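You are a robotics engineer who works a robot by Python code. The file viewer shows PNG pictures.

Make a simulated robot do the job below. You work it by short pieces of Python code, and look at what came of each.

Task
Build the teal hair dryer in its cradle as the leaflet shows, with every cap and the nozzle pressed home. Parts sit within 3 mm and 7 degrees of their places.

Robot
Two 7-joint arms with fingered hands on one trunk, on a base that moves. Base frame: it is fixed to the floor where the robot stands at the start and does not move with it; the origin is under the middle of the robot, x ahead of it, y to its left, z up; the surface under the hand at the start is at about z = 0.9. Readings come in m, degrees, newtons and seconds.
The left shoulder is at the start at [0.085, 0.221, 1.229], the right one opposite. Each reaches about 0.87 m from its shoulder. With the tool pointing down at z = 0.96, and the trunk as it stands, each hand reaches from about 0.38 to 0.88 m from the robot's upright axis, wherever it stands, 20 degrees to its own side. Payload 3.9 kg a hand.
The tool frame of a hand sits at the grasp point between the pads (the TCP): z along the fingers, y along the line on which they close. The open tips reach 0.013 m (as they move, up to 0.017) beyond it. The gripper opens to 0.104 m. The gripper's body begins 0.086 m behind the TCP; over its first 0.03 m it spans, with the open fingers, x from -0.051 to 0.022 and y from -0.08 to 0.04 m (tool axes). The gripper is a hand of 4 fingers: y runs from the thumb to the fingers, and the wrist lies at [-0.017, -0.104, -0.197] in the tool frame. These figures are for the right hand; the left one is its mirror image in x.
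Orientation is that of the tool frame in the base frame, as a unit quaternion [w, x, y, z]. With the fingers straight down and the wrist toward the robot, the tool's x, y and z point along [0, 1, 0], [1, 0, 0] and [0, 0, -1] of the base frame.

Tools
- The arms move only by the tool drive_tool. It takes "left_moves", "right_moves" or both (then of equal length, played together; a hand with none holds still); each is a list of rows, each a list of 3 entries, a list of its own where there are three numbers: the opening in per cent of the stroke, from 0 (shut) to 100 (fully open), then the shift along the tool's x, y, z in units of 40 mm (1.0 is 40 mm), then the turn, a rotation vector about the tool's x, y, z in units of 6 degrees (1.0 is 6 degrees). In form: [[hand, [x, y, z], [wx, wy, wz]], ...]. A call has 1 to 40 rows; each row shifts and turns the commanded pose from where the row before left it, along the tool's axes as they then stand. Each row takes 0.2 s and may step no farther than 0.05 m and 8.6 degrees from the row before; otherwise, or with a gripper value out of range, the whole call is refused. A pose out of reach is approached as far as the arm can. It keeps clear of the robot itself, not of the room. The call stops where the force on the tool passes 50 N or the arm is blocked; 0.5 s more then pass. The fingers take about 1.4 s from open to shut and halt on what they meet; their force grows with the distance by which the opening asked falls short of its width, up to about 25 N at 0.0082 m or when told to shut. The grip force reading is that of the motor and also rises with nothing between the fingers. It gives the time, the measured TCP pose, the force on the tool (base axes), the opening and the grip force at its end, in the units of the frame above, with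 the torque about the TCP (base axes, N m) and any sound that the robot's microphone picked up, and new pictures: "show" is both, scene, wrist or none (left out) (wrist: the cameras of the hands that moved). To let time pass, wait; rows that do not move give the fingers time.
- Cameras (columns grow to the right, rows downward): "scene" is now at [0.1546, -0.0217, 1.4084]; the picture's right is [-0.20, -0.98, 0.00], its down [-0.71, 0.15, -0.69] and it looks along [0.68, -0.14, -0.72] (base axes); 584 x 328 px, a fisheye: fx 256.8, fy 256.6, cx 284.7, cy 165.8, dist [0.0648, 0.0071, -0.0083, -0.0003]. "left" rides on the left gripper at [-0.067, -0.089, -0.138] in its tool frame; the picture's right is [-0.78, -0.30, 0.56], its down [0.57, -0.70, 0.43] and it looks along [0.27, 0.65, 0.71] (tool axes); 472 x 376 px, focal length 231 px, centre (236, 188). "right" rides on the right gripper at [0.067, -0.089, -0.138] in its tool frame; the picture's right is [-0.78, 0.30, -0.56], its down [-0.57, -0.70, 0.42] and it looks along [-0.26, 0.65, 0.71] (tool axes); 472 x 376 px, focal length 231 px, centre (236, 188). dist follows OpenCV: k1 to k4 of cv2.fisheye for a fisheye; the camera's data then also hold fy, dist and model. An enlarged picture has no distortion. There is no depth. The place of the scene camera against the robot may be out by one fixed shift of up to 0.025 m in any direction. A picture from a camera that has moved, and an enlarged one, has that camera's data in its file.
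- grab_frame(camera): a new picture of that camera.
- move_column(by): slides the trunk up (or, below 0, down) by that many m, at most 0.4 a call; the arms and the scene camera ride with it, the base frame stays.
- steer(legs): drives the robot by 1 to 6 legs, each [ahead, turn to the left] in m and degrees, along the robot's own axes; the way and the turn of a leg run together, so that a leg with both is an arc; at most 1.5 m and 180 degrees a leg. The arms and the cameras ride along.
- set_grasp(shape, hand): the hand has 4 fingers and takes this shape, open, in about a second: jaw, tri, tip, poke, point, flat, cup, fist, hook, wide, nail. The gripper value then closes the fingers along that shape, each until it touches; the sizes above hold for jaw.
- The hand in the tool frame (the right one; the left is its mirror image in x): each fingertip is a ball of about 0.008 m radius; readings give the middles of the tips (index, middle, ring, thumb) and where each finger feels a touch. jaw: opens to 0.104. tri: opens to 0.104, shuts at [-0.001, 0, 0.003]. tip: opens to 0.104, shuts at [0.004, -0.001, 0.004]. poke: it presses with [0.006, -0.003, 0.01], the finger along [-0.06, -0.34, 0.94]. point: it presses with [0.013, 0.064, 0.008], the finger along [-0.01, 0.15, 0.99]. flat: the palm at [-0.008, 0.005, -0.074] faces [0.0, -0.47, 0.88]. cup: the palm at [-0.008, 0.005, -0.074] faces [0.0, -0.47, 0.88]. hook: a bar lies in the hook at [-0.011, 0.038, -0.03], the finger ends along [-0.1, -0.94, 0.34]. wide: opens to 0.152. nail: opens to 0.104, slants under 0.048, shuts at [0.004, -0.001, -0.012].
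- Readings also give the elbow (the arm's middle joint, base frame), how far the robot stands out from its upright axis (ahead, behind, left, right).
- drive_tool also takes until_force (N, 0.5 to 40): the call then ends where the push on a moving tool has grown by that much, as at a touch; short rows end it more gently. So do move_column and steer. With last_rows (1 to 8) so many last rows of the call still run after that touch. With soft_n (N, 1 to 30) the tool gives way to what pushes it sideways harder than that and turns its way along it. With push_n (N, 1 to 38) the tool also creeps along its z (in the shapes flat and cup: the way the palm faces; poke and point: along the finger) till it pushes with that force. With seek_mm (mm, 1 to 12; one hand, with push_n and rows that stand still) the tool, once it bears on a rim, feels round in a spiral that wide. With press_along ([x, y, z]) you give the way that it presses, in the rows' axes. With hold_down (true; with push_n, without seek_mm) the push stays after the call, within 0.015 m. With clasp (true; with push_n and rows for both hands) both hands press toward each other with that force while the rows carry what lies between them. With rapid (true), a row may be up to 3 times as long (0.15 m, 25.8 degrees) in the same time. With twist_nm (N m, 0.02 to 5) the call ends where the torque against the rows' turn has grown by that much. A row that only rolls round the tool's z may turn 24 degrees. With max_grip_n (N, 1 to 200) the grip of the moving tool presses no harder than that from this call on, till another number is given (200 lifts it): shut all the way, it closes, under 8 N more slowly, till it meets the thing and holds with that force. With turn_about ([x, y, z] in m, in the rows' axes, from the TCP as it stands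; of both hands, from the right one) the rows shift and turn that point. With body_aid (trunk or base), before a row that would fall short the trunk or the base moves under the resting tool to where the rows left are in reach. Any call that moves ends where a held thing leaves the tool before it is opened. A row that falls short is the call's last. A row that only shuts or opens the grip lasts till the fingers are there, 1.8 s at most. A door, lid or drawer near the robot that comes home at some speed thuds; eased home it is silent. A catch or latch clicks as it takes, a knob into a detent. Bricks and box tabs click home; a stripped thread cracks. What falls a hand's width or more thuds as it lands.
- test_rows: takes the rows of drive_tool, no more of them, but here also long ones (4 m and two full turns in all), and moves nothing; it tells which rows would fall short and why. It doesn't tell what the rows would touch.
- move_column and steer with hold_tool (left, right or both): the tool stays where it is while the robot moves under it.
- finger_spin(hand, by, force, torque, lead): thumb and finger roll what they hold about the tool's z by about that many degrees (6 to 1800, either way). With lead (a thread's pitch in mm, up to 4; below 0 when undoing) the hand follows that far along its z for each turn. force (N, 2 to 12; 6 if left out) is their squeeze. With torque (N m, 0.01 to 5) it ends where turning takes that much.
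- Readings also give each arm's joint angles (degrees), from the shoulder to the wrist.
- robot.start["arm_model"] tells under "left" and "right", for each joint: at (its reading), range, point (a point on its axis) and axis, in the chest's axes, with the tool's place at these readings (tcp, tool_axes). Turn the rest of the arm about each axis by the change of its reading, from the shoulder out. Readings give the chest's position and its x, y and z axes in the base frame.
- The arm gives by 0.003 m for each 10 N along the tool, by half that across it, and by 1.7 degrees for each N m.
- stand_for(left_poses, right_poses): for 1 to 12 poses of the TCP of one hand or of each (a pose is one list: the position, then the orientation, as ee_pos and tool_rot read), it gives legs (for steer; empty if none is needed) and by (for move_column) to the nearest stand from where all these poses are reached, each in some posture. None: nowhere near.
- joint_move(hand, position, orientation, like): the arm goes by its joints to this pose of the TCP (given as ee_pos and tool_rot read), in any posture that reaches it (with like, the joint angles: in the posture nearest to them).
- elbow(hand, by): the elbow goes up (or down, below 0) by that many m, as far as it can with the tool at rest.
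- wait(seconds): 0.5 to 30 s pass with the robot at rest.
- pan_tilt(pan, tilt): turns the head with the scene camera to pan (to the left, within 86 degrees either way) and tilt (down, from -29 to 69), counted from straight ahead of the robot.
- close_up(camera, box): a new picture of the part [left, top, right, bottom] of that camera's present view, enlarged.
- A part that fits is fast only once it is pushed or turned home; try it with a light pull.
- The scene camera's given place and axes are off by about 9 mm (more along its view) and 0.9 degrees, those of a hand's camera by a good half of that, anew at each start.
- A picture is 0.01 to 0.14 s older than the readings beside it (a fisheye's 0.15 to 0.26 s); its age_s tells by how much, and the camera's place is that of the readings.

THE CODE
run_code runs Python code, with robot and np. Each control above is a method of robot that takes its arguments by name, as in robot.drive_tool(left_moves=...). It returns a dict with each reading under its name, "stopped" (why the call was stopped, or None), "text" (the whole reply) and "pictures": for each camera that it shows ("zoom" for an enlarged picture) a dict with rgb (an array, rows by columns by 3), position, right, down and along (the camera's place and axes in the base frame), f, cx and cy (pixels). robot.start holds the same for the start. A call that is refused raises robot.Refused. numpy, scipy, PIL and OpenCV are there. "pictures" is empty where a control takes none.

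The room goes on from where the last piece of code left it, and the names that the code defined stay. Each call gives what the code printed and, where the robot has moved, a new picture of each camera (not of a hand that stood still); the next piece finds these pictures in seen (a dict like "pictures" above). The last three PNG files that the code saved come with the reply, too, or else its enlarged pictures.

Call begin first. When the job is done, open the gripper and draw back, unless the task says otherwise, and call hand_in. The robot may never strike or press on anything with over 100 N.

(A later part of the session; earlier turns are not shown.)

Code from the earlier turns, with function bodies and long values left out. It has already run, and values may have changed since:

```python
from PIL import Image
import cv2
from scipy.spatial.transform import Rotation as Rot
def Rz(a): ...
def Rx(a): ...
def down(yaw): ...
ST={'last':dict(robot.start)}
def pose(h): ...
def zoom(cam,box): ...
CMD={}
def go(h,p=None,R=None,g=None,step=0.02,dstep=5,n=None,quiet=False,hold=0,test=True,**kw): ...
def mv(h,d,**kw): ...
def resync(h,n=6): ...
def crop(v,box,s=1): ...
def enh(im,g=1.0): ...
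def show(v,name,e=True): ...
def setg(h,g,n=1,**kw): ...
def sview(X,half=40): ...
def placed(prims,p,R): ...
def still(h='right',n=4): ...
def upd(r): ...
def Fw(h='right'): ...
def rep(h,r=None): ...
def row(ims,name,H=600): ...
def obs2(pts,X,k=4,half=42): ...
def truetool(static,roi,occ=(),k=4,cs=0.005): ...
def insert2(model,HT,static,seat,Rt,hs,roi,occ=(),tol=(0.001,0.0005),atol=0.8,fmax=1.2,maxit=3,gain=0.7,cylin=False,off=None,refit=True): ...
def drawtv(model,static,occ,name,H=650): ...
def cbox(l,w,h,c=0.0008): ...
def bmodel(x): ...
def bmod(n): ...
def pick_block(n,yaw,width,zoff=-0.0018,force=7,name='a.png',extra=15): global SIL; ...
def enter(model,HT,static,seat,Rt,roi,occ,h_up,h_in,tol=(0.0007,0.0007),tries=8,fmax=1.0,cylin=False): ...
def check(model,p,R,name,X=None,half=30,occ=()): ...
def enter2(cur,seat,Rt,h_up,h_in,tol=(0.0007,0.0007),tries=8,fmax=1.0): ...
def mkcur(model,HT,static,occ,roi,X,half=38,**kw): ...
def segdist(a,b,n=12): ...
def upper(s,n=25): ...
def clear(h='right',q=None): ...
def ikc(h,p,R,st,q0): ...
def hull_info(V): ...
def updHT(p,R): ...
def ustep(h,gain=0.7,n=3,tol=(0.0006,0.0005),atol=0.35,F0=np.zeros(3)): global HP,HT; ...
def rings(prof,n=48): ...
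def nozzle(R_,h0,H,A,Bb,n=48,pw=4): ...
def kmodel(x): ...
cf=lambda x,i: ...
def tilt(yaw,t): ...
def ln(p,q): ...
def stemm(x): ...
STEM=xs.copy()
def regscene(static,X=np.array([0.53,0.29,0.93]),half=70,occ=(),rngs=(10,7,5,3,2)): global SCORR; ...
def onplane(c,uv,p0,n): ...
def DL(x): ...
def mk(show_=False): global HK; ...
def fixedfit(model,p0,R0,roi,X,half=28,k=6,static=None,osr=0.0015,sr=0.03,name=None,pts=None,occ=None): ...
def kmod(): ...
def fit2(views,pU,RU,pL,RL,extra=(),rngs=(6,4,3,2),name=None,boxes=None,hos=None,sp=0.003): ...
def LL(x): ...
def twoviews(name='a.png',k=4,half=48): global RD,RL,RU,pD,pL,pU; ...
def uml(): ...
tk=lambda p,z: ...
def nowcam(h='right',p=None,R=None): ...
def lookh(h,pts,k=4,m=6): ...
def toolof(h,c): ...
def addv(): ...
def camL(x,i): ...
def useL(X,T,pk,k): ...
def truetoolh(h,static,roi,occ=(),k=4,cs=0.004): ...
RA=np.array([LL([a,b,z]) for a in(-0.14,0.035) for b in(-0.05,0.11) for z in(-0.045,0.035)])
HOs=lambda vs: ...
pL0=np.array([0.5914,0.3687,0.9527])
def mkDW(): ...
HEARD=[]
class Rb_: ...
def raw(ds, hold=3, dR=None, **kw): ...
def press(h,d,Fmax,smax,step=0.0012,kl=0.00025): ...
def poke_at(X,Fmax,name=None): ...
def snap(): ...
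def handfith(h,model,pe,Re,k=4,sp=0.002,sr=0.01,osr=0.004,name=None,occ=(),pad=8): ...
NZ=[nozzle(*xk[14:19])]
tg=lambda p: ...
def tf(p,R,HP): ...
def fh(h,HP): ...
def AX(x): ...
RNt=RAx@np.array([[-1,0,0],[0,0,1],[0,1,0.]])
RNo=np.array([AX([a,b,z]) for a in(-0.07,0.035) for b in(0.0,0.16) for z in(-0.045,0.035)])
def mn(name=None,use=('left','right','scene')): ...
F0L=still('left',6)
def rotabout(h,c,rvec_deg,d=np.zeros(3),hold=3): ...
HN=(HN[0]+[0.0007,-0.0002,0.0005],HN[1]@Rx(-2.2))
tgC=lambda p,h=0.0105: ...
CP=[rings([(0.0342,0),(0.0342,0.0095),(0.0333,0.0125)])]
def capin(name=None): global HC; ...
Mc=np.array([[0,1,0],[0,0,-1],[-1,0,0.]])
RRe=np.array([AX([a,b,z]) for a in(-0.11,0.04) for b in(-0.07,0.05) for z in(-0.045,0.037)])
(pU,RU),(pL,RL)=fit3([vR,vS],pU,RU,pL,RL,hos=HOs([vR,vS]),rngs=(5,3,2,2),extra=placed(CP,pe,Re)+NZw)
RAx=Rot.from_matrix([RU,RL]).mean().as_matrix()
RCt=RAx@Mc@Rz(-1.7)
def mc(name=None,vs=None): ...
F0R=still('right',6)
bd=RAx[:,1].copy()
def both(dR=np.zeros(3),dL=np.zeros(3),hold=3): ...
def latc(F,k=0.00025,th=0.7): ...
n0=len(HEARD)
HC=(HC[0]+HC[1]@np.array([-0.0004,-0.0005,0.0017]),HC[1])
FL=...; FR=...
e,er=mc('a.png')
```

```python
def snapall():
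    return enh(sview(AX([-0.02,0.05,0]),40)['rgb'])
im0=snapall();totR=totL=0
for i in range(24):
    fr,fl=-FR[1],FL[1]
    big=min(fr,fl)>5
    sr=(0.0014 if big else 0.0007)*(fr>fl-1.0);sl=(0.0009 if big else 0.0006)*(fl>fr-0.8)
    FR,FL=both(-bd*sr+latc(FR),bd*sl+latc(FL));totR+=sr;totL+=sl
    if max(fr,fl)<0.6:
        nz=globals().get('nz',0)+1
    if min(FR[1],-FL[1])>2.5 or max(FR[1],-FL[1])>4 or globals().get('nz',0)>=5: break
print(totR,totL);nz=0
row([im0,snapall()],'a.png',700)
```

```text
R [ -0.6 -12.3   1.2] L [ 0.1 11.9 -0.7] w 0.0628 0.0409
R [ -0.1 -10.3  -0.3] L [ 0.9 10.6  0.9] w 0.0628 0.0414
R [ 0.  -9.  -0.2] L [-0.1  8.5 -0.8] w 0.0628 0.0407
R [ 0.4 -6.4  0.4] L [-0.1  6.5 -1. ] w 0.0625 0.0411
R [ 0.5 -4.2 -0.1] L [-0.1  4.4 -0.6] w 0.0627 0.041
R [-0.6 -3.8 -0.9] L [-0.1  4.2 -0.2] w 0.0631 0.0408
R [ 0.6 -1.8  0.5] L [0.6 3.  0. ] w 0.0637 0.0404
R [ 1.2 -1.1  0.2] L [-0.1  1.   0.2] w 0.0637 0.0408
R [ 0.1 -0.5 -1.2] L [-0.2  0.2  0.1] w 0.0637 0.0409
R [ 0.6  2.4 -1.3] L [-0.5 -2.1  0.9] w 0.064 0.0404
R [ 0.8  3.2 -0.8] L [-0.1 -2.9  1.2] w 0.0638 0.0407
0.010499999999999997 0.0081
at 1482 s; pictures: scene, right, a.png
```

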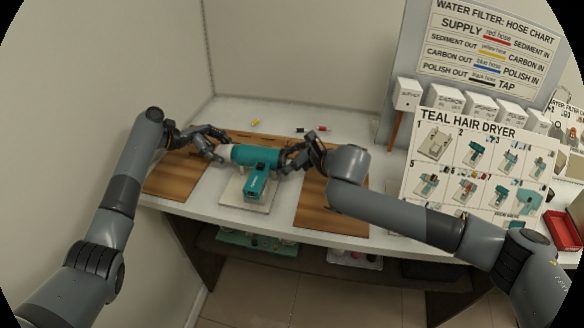

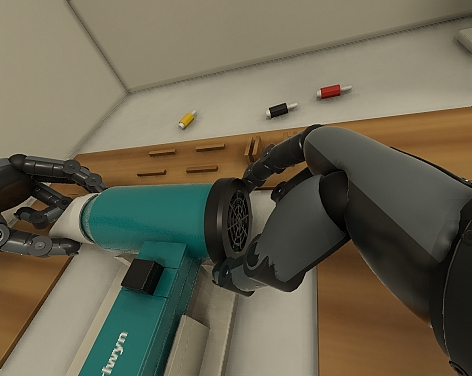

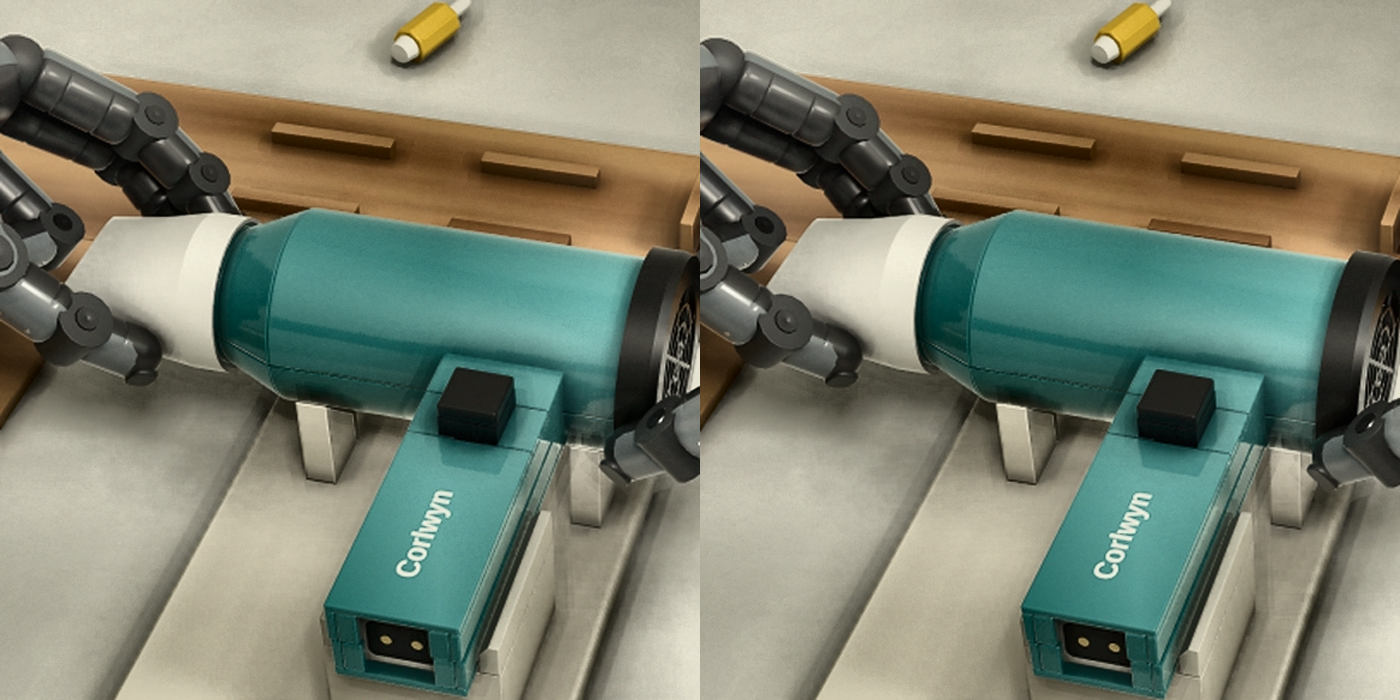

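```python
for i in range(6):
    t_=min(FR[1],-FL[1]);s=0.0004*(t_<4.0)
    FR,FL=both(-bd*s+latc(FR,0.0004,0.45),bd*s*0.7+latc(FL,0.0004,0.45),hold=5)
im1=snapall()
for i in range(8):
    if max(FR[1],-FL[1])<0.7: break
    FR,FL=both(bd*0.0008+latc(FR),latc(FL)-bd*0.0001)
vR=lookh('right',RRe,4);vS=sview(AX([-0.04,0.03,0]),50);vL=lookh('left',np.r_[RNo,RA],4)
CPw=placed(CP,AX([0,-0.0351,0]),RCt);NZw=placed(NZ,AX([0,0.0955,0]),RNt)
(pU,RU),(pL,RL)=fit3([vS,vL],pU,RU,pL,RL,hos=HOs([vS,vL]),rngs=(6,4,3,2),extra=CPw+NZw,name='b.png')
row([im0,im1],'a.png',700)
```

```text
R [1.9 4.1 0.8] L [-0.3 -4.4  0.4] w 0.064 0.0407
R [ 0.6  3.7 -0.3] L [-0.3 -4.4  0.2] w 0.064 0.0412
R [-0.2  4.  -0. ] L [ 0.  -3.9  0.2] w 0.064 0.0412
R [-0.3  4.4 -1.3] L [ 0.  -4.5  0.1] w 0.064 0.0409
R [-0.6  4.  -0.5] L [ 0.4 -3.6  0. ] w 0.0637 0.0406
R [ 0.2  3.6 -0.2] L [ 0.9 -0.1  0.4] w 0.0637 0.0408
R [-0.3  3.6 -0.3] L [ 0.1 -0.5  0.8] w 0.0637 0.0405
R [-1.4  2.1 -0. ] L [ 0.1 -0.1 -0.1] w 0.0637 0.0405
R [-1.3  2.4 -0. ] L [-0.  -0.   0.1] w 0.0637 0.0405
R [0.3 1.  0.7] L [ 0.2 -0.3 -0.3] w 0.0637 0.0405
R [0.7 0.8 0.7] L [-0.  -0.3 -0.3] w 0.0637 0.0406
R [ 0.2 -0.5  0.7] L [-0.4  0.  -0.1] w 0.0637 0.0407
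[(0, 0, 687, 0.46), (0, 1, 392, 0.31), (0, 2, 144, 0.37), (1, 0, 211, 0.42), (1, 1, 256, 0.55), (1, 2, 80, 0.62)]
U [-0.29 -1.99 -0.17] [ 0.46  0.54 -1.1 ]
L [ 0.36 -1.35 -0.17] [ 0.47  0.54 -0.35]
U-L at rear,nose,handle end [array([-1.2, -0.6,  0. ]), array([ 0.8, -0.7, -0. ]), array([-0.6,  1.1,  0. ])]
at 1500 s; pictures: scene, b.png, a.png
```

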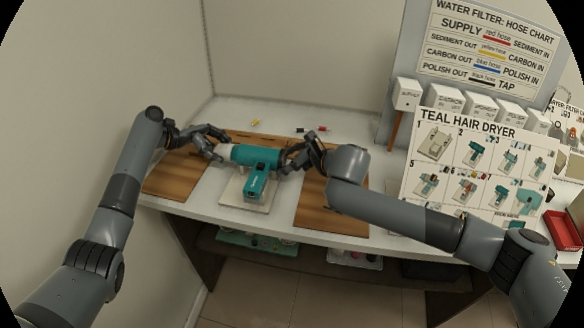

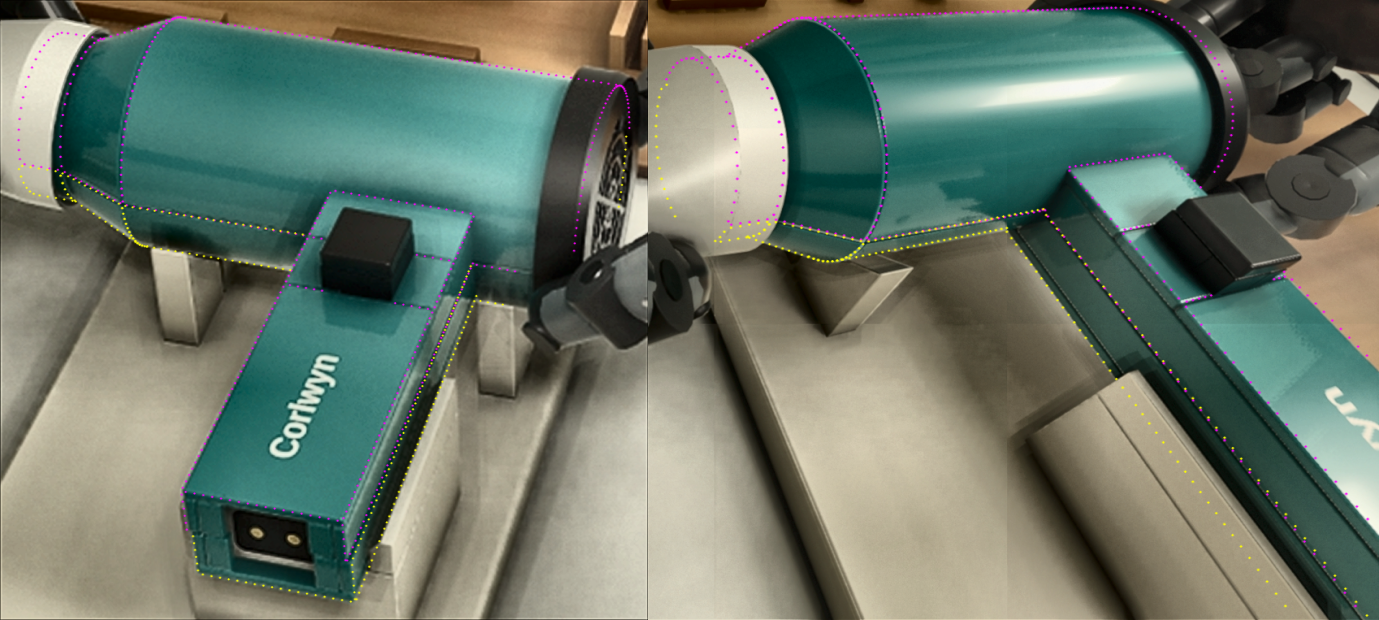

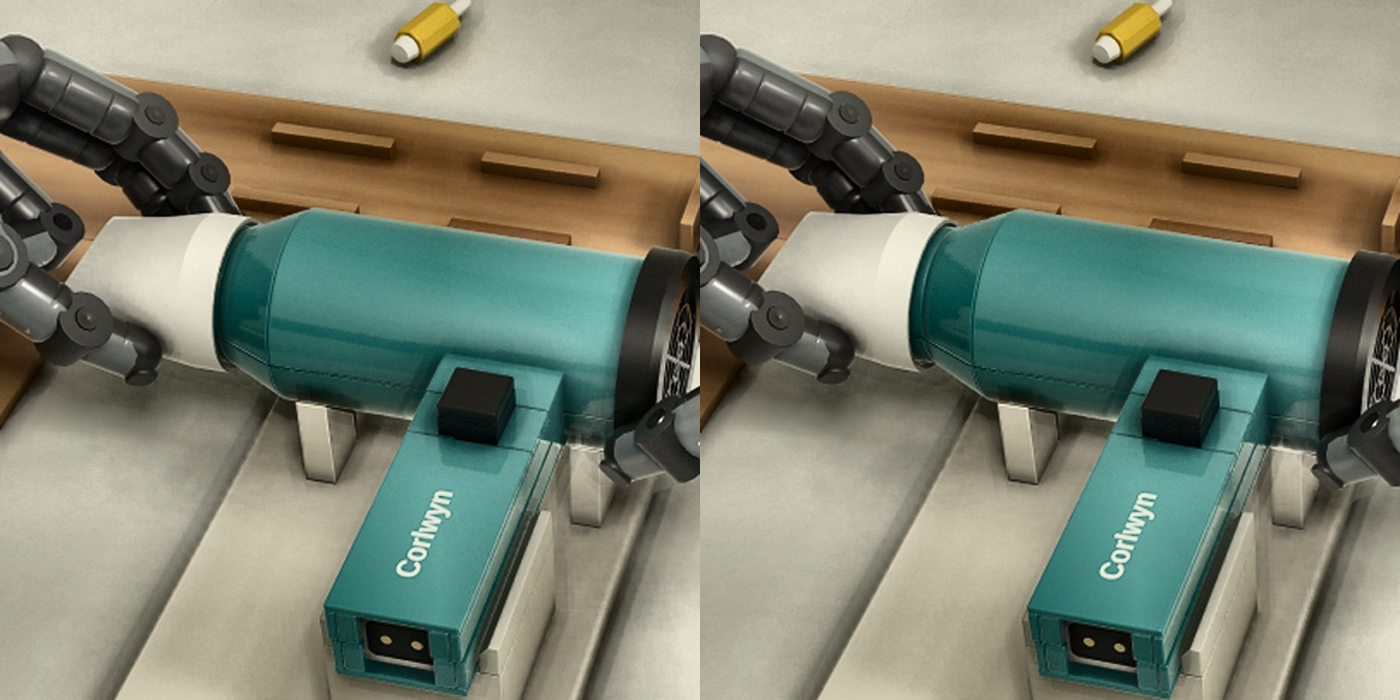

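```python
(pU,RU),(pL,RL)=fit3([vR,vS],pL0+[0,-0.001,0],Rz(0.9),pL0+[0,-0.001,0],Rz(1.4),hos=HOs([vR,vS]),rngs=(6,4,3,2),extra=CPw+placed(NZ,AX([0,0.099,0]),RNt))
pD,RD=pU.copy(),RU.copy();seatK=DL([STEM[0],STEM[1],STEM[4]-0.0073+0.00605]);DWall=mkDW();RAx=Rot.from_matrix([RU,RL]).mean().as_matrix();RCt=RAx@Mc@Rz(-1.7);RNt=RAx@np.array([[-1,0,0],[0,0,1],[0,1,0.]]);bd=RAx[:,1].copy()
pe,Re=fh('left',HN);print(RAx.T@(pe-AX([0,0.1078,0]))*1000,(pose('left')[0]-CMD['left'][0])*1000)
e,er=mn('a.png',use=('left','scene'))
```

```text
[(0, 0, 197, 0.43), (0, 1, 205, 0.76), (0, 2, 68, 0.71), (1, 0, 692, 0.44), (1, 1, 425, 0.31), (1, 2, 157, 0.34)]
U [-0.93 -2.28  0.8 ] [ 0.5   0.53 -1.14]
L [-0.75 -1.82  0.8 ] [ 0.51  0.53 -0.47]
U-L at rear,nose,handle end [array([-0.7, -0.5,  0. ]), array([ 1.1, -0.5,  0. ]), array([-0.2,  1.1,  0. ])]
[  0.5172 -11.0654  -0.391 ] [-0.4362 -0.7102 -0.5635]
nozzle a,b,z [  0.39 -10.06  -0.56] rot [ 3.1 -0.5 -0.2] inhand [-0.2  0.6 -0.9]
at 1500 s; pictures: a.png
```

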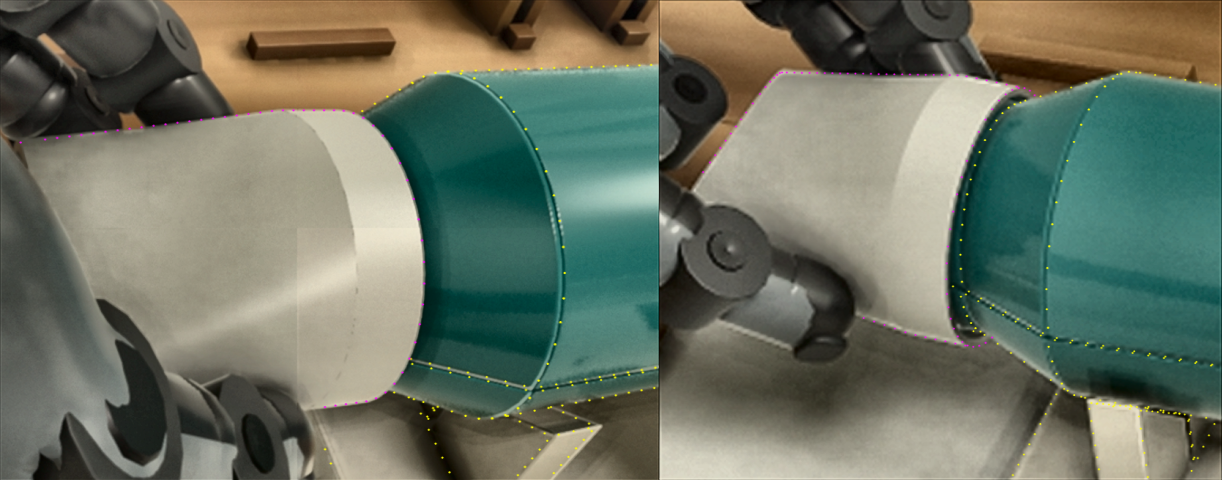

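```python
pn,Rn=ST['noz'];pt,Rt=toolof('left',ST['vv'][0]);HN=(Rt.T@(pn-pt),Rt.T@Rn)
rotabout('left',pn+Rn@[0,0,0.005],RAx@[-3.0,0.5,0.2],RAx@[-0.0002,0,0.0002]);e,er=mn(use=('left','scene'))
FR,FL=both()
for i in range(4):
    FR,FL=both(bd*0.0008+latc(FR),latc(FL))
    if FL[1]>1 or FR[1]<-3.5: break
for i in range(26):
    fr,fl=-FR[1],FL[1]
    sr=0.0009 if fr<fl+1.0 else 0;sl=0.0007 if fl<fr+0.2 else 0
    FR,FL=both(bd*sr+latc(FR),-bd*sl+latc(FL))
    if min(-FR[1],FL[1])>13.5 or max(-FR[1],FL[1])>16: break
FR,FL=both(hold=10);print(HEARD)
e,er=mn('a.png',use=('left','scene'))
```

```text
nozzle a,b,z [ -0.21 -10.01   0.5 ] rot [ 0.9 -0.9 -0.3] inhand [0.4 0.3 0.8]
R [0.6 0.3 1.1] L [-0.4 -0.3 -0.6] w 0.0636 0.0408
R [ 1.2 -0.7 -0.1] L [-0.5  0.1 -0.4] w 0.0637 0.041
R [ 0.5 -1.2 -1.1] L [-0.6  0.2 -0.8] w 0.0636 0.041
R [ 0.4 -1.6 -0.3] L [-0.2  0.8 -0.2] w 0.0632 0.041
R [ 0.5 -3.3 -1.2] L [-0.6  1.4 -0.2] w 0.0627 0.041
R [-0.  -3.9 -0.6] L [ 0.2  2.5 -0.3] w 0.0627 0.041
R [-0.1 -4.5 -0.6] L [ 0.   4.1 -0.2] w 0.0627 0.0413
R [-0.8 -6.3  0.4] L [ 0.4  4.9 -1. ] w 0.0624 0.0413
R [-0.5 -6.7  0.1] L [-0.4  6.3 -0.7] w 0.0624 0.0413
R [-0.2 -7.5  0.3] L [-0.4  6.6 -0.3] w 0.0625 0.0412
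R [-0.9 -8.9  0.8] L [0.1 8.  0.2] w 0.0626 0.0414
R [ 0.3 -9.4  1. ] L [0.  9.  0.6] w 0.0626 0.0414
R [  0.3 -11.2  -0.5] L [-0.1 10.1 -0.5] w 0.0622 0.0414
R [  0.4 -11.5  -0.1] L [-0.2 10.4 -0.8] w 0.0622 0.0414
R [ -0.1 -12.2  -0.1] L [ 0.8 12.1 -0.8] w 0.0621 0.0417
R [ -0.8 -14.1   0.2] L [ 0.5 13.7 -0.8] w 0.062 0.0417
R [ -0.6 -13.9  -0.1] L [ 0.5 14.  -0.9] w 0.062 0.0417
[]
nozzle a,b,z [  0.44 -12.24  -0.38] rot [ 0.  -0.9  0.4] inhand [ 0.6  0.2 -1.7]
at 1525 s; pictures: scene, right, a.png
```

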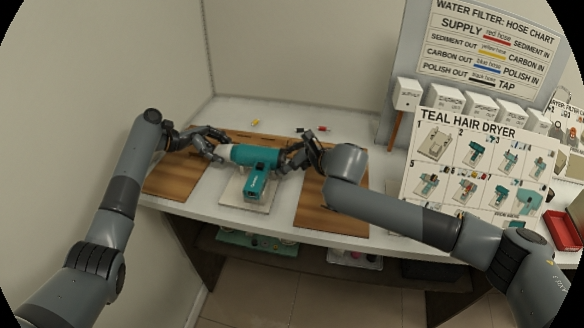

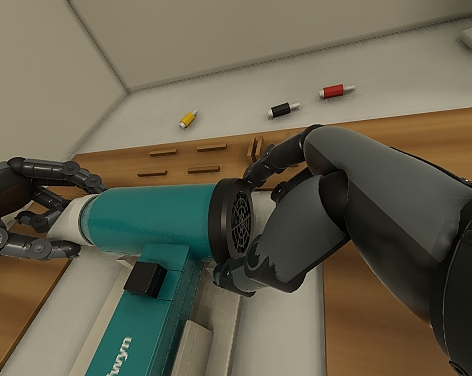

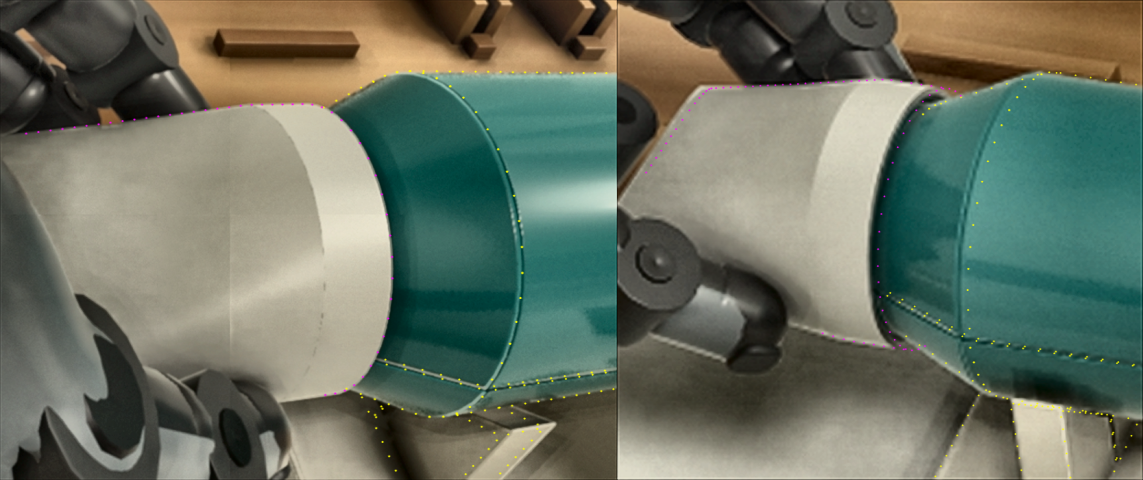

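```python
for i in range(24):
    fr,fl=-FR[1],FL[1];m_=min(fr,fl)
    k=1.0 if m_>5 else 0.5 if m_>1 else 0.28
    sr=0.0014*k*(fr>fl-0.8);sl=0.0010*k*(fl>fr-0.8)
    FR,FL=both(-bd*sr+latc(FR,0.0003,0.6),bd*sl+latc(FL,0.0003,0.6),hold=4)
    if max(FR[1],-FL[1])>1.7: break
imA=snapall()
for i in range(4):
    upd(robot.wait(seconds=15));print(ST['last']['clock'],(RAx.T@(Fw('right')-F0R)).round(1),(RAx.T@(Fw('left')-F0L)).round(1))
row([imA,snapall()],'a.png',700)
```

```text
R [  0.  -12.3  -0.1] L [-0.2 12.5 -0.1] w 0.0621 0.0418
R [ -0.  -10.7  -0.4] L [ 0.3 10.9 -0.8] w 0.0621 0.0416
R [ 0.2 -8.9 -0.8] L [-0.2  9.3  0.2] w 0.0618 0.0417
R [ 0.2 -5.6 -1.5] L [ 0.   5.3 -0.3] w 0.0618 0.041
R [ 1.3 -4.5 -0.9] L [0.1 3.6 0.2] w 0.0625 0.0409
R [ 0.3 -3.1  0.4] L [0.1 3.2 0.1] w 0.0624 0.0409
R [ 1.2 -1.4  0.8] L [-0.2  2.3  0.5] w 0.0629 0.0409
R [ 0.9 -2.3  0.9] L [-0.7  2.7  1.6] w 0.063 0.0409
R [ 0.4 -0.5 -1. ] L [-0.9  0.7  1.1] w 0.0629 0.0409
R [ 0.4  0.1 -0.9] L [-0.6 -0.8  0.9] w 0.0629 0.0409
R [ 0.2  0.3 -0.5] L [-0.7 -0.8  1.4] w 0.0629 0.041
R [-0.2  0.5 -0.2] L [-0.  -0.2  0.2] w 0.0629 0.041
R [0.1 1.1 0.5] L [-0.1 -0.  -0.1] w 0.0629 0.0407
R [-0.   0.9  0.9] L [-0.  0. -0.] w 0.0628 0.0407
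R [-0.5  1.9  1.2] L [ 0.1 -0.1  0.3] w 0.0628 0.0408
1563.4 [-0.5  1.9  1. ] [ 0.1 -0.2  0.2]
1578.4 [-0.5  2.   1. ] [ 0.2 -0.2  0.5]
1593.4 [-0.6  2.6  1.3] [ 0.4 -0.2  0.6]
1608.4 [-0.6  2.4  1.2] [ 0.3 -0.1  0.7]
at 1608 s; pictures: scene, right, a.png
```

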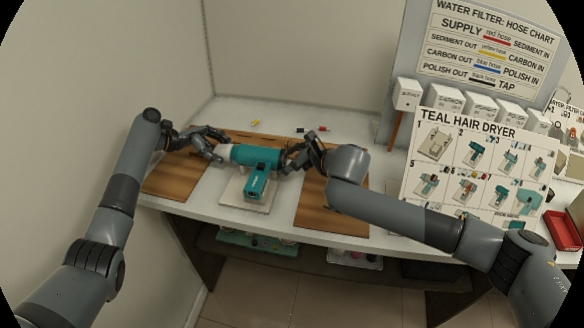

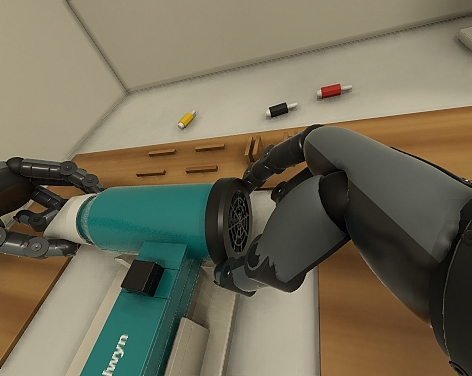

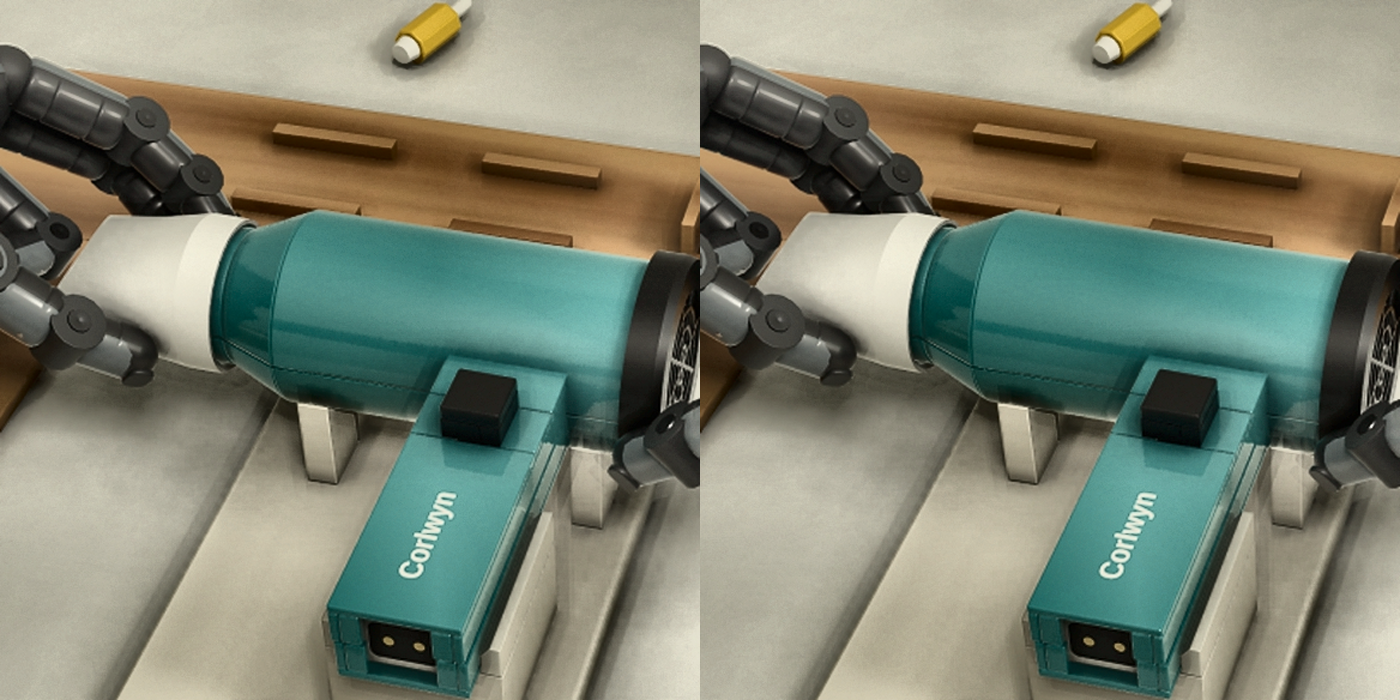

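```python
for i in range(6):
    FR,FL=both(bd*0.0007+latc(FR,0.0003,0.6),latc(FL))
    if FR[1]<0.3: break
setg('right',66,max_grip_n=5);setg('right',82);still();rep('right')
mv('right',-bd*0.02+[0,0,0.01],step=0.005,quiet=True)
go('right',[0.54,0.23,1.06],tilt(45,10),quiet=True);clear();resync('right')
go('right',[0.50,0.20,1.12],down(70),quiet=True);clear()
f=robot.grab_frame(camera='scene')['pictures']['scene']
z=zoom('scene',[440,195,540,250]);Image.fromarray(cv2.resize(enh(z['rgb']),None,fx=2.5,fy=2.5,interpolation=cv2.INTER_CUBIC)).save('a.png')
```

```text
R [-0.4  2.5  1.8] L [ 0.7 -0.   0.6] w 0.0625 0.0409
R [-0.3  1.1  1.3] L [0.1 0.2 0.4] w 0.0625 0.0409
R [-0.4  0.5 -0.7] L [-0.3  0.1  0.4] w 0.0624 0.0409
R [ 0.5 -0.4 -1.1] L [-0.6  0.   0.5] w 0.0627 0.0407
right p [0.5919 0.3189 0.9509] err [-0.5 -2.9  1.8] F [ 0.3  0.2 -0. ] w 0.0866 gf 0.0 elb [ 0.29 -0.12  1.1 ] leaf 0.25  
 clearance: forearm 0.152 upper 0.336 [89.0, 61.0, -84.0, 104.0, 90.0, -44.0, 32.0]
[0.5409 0.228  1.062 ] [0.0009 0.0005 0.0005] [0.07 0.04 0.09]
 clearance: forearm 0.189 upper 0.366 [93.0, 69.0, -77.0, 110.0, 106.0, -51.0, -0.0]
at 1629 s; pictures: scene, right, a.png
```

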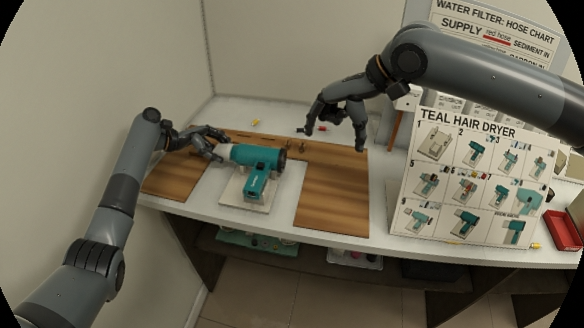

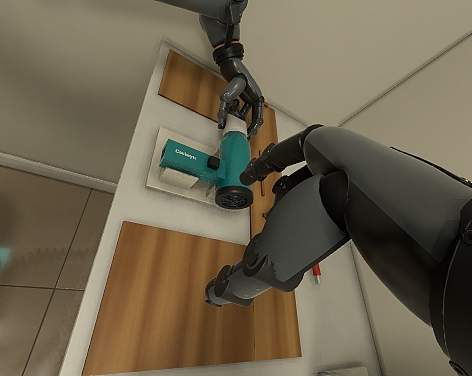

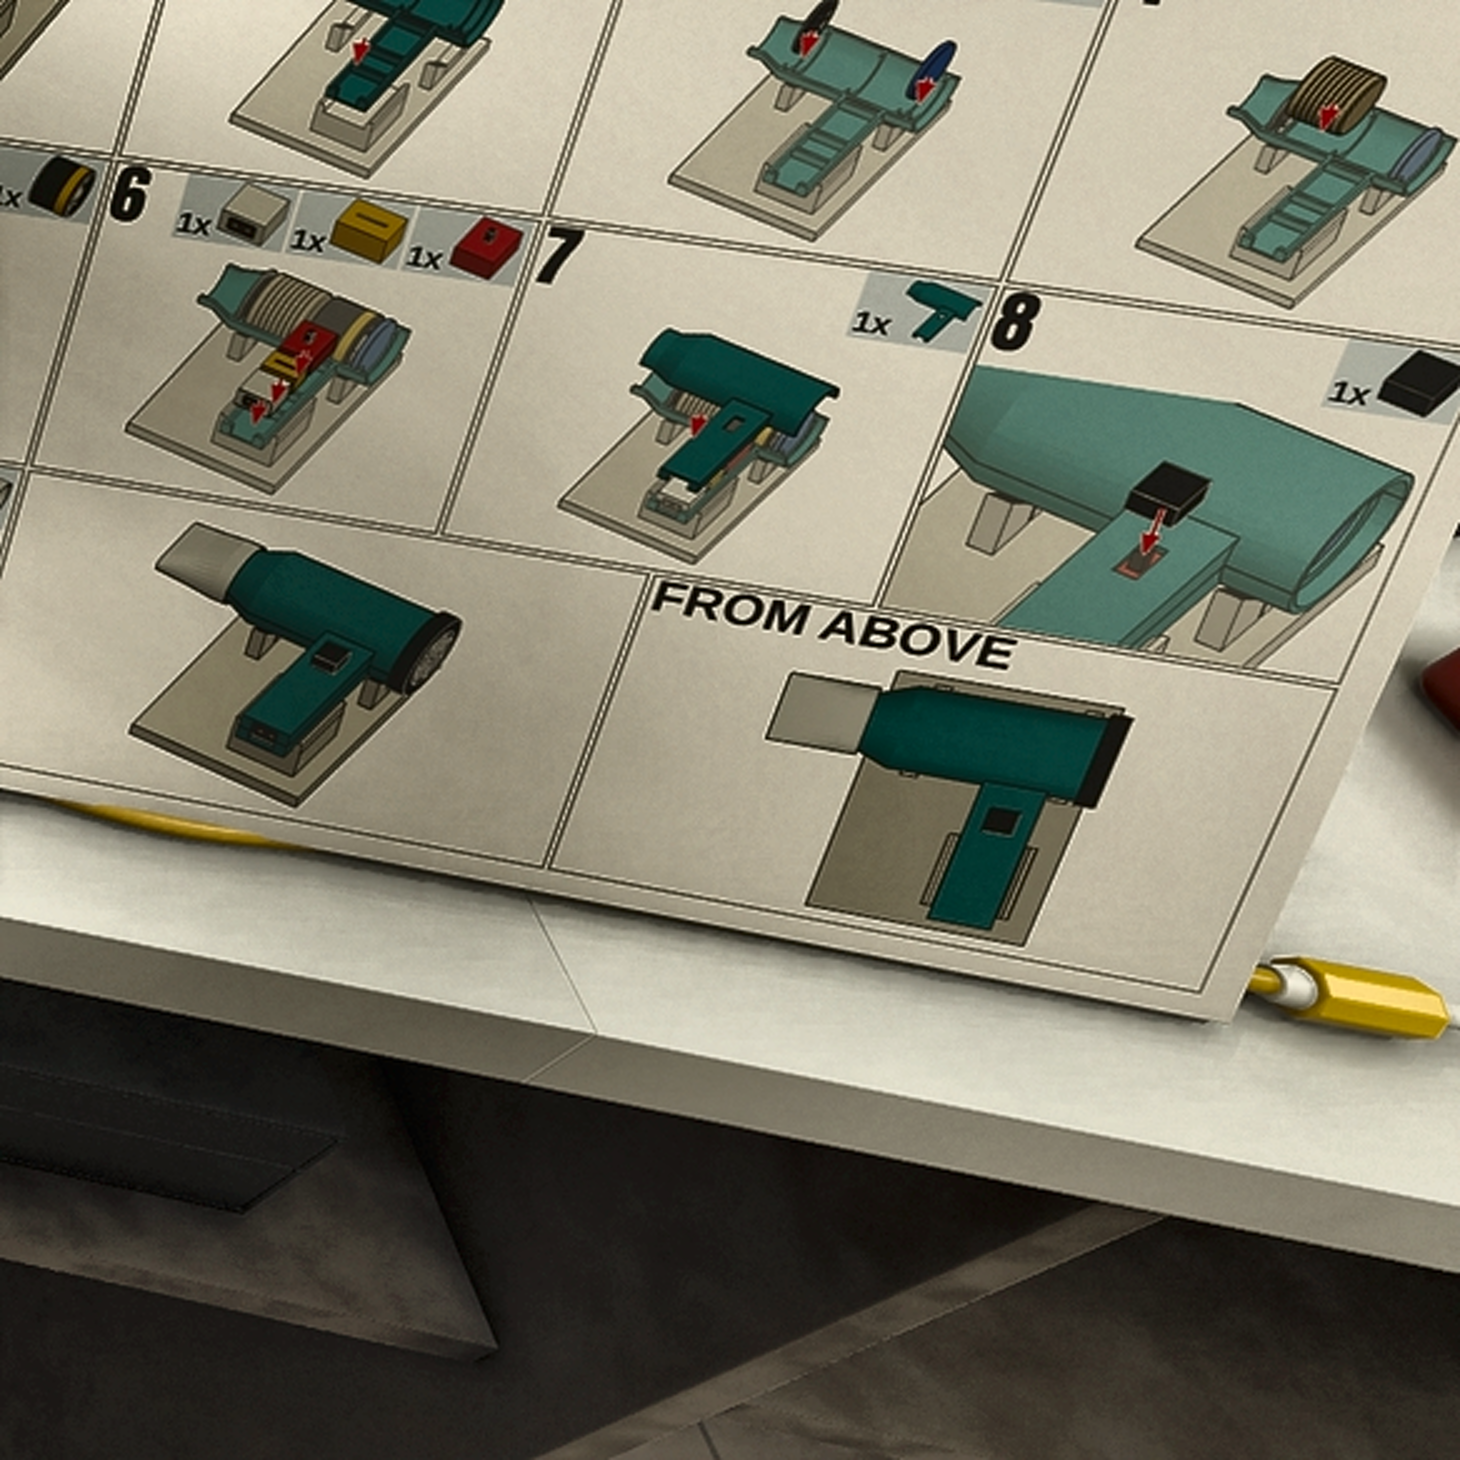

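```python
big=cv2.resize(enh(z['rgb']),None,fx=2.5,fy=2.5,interpolation=cv2.INTER_CUBIC)
srcp=np.float32([[806.5,905],[1024.5,945],[897,671],[1126,707]]);S=4000
tob=lambda a,b:((0.17-b)*S,(0.06-a)*S)
dst=np.float32([tob(-0.1413,0.0901),tob(-0.1413,-0.041),tob(0.0392,0.0901),tob(0.0392,-0.041)])
Hm=cv2.getPerspectiveTransform(srcp,dst);im=cv2.warpPerspective(big,Hm,(int(0.24*S),int(0.215*S)),flags=cv2.INTER_CUBIC)
im=(255*(im/255.)**0.7).astype(np.uint8)
for b in(0.1504,0.0958,0.0754,0.0189,-0.0189,-0.0351,-0.0476):
    x_=int(tob(0,b)[0]);cv2.line(im,(x_,int(tob(0.008,0)[1])),(x_,int(tob(-0.008,0)[1])),(255,0,255),1);cv2.line(im,(x_,int(tob(-0.09,0)[1])),(x_,int(tob(-0.10,0)[1])),(255,0,255),1)
Image.fromarray(cv2.resize(im,None,fx=1.5,fy=1.5,interpolation=cv2.INTER_CUBIC)).save('a.png')
```

```text
at 1629 s; pictures: a.png
```

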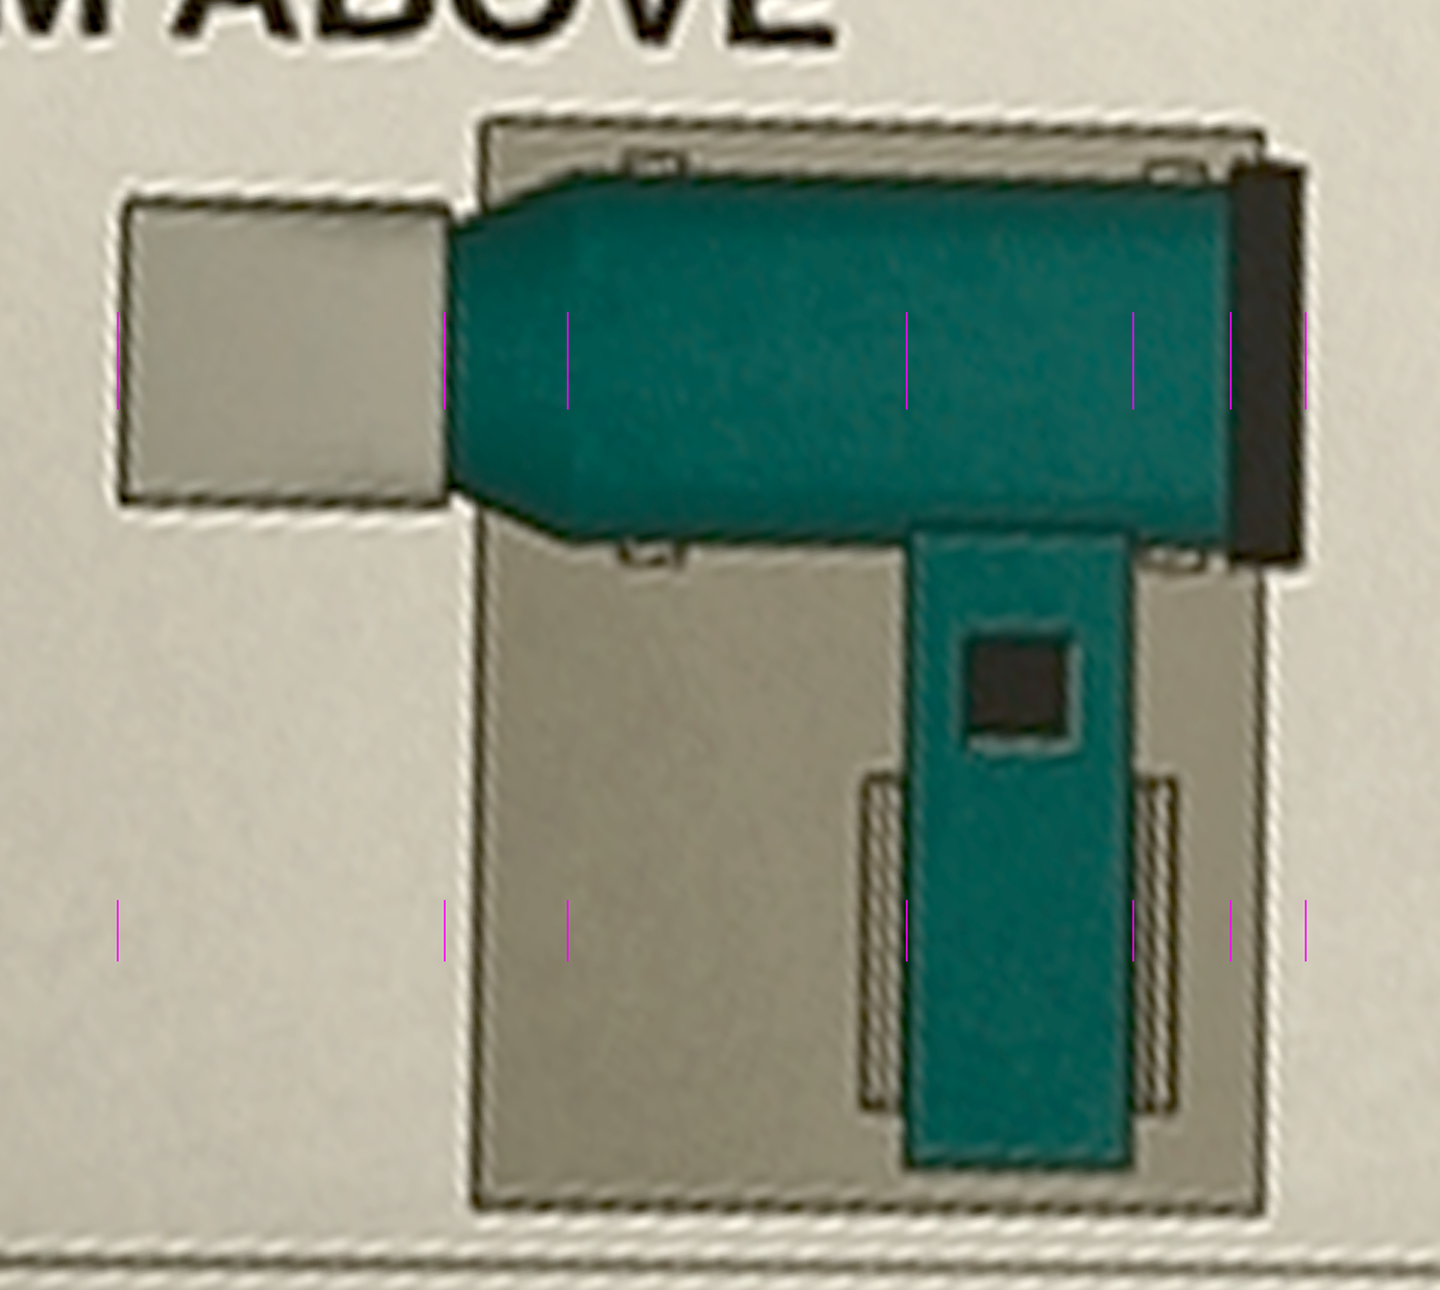

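```python
go('right',[0.585,0.32,1.06],tilt(60,0)@Rx(-5),g=100,quiet=True,hold=2);clear()
vR=lookh('right',np.r_[RNo,RA],4);vS=sview(AX([-0.04,0.03,0]),50)
pe,Re=fh('left',HN)
(pU,RU),(pL,RL)=fit3([vR,vS],pU,RU,pL,RL,hos=HOs([vR,vS]),rngs=(5,3,2,2),extra=CPw+placed(NZ,pe,Re))
def refresh():
    global pD,RD,seatK,DWall,RAx,RCt,RNt,bd,CPw
    pD,RD=pU.copy(),RU.copy();seatK=DL([STEM[0],STEM[1],STEM[4]-0.0073+0.00605]);RAx=Rot.from_matrix([RU,RL]).mean().as_matrix();RCt=RAx@Mc@Rz(-1.7);RNt=RAx@np.array([[-1,0,0],[0,0,1],[0,1,0.]]);bd=RAx[:,1].copy()
    CPw=placed(CP,AX([0,-0.0351,0]),RCt);DWall=mkDW()+CPw
refresh();e,er=mn()
pn,Rn=ST['noz'];pt,Rt=toolof('left',ST['vv'][0]);HN=(Rt.T@(pn-pt),Rt.T@Rn)
rotabout('left',pn+Rn@[0,0,0.004],RAx@(-er),RAx@[-e[0],0,-e[2]]);print((RAx.T@(Fw('left')-F0L)).round(1))
for i in range(5):
    raw({'left':bd*0.003},hold=2);print((RAx.T@(Fw('left')-F0L)).round(1))
e,er=mn('a.png')
v=lookh('right',np.array([AX([a,b,z]) for a in(-0.03,0.03) for b in(0.08,0.13) for z in(-0.03,0.03)]),6);show(crop(v,[0,0,9999,9999],'auto'),'b.png')
```

```text
clearance: forearm 0.187 upper 0.301 [91.0, 42.0, -84.0, 84.0, 90.0, -41.0, 13.0]
[(0, 0, 571, 0.45), (0, 1, 413, 0.42), (0, 2, 114, 0.37), (1, 0, 689, 0.61), (1, 1, 419, 0.34), (1, 2, 160, 0.62)]
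U [ 0.16 -0.79  0.54] [ 0.54  0.1  -0.49]
L [ 0.75 -0.38  0.54] [ 0.54  0.09 -0.01]
U-L at rear,nose,handle end [array([-1. , -0.4, -0. ]), array([ 0.3, -0.4,  0. ]), array([-0.6,  0.7, -0. ])]
nozzle a,b,z [ -0.26 -10.24  -0.52] rot [ 2.6 -0.2 -0.1] inhand [ 0.2 -0.3 -1. ]
[ 0.1 -0.2 -0. ]
[-0.3 -0.1 -0. ]
[-0.2 -0.6  0. ]
[-0.3 -0.1 -0. ]
[-0. -0.  0.]
[0.3 0.2 0.2]
nozzle a,b,z [-0.34  4.15 -0.2 ] rot [ 1.2  0.2 -0.1] inhand [0.4 0.3 0.9]
at 1671 s; pictures: scene, right, left, a.png, b.png
```

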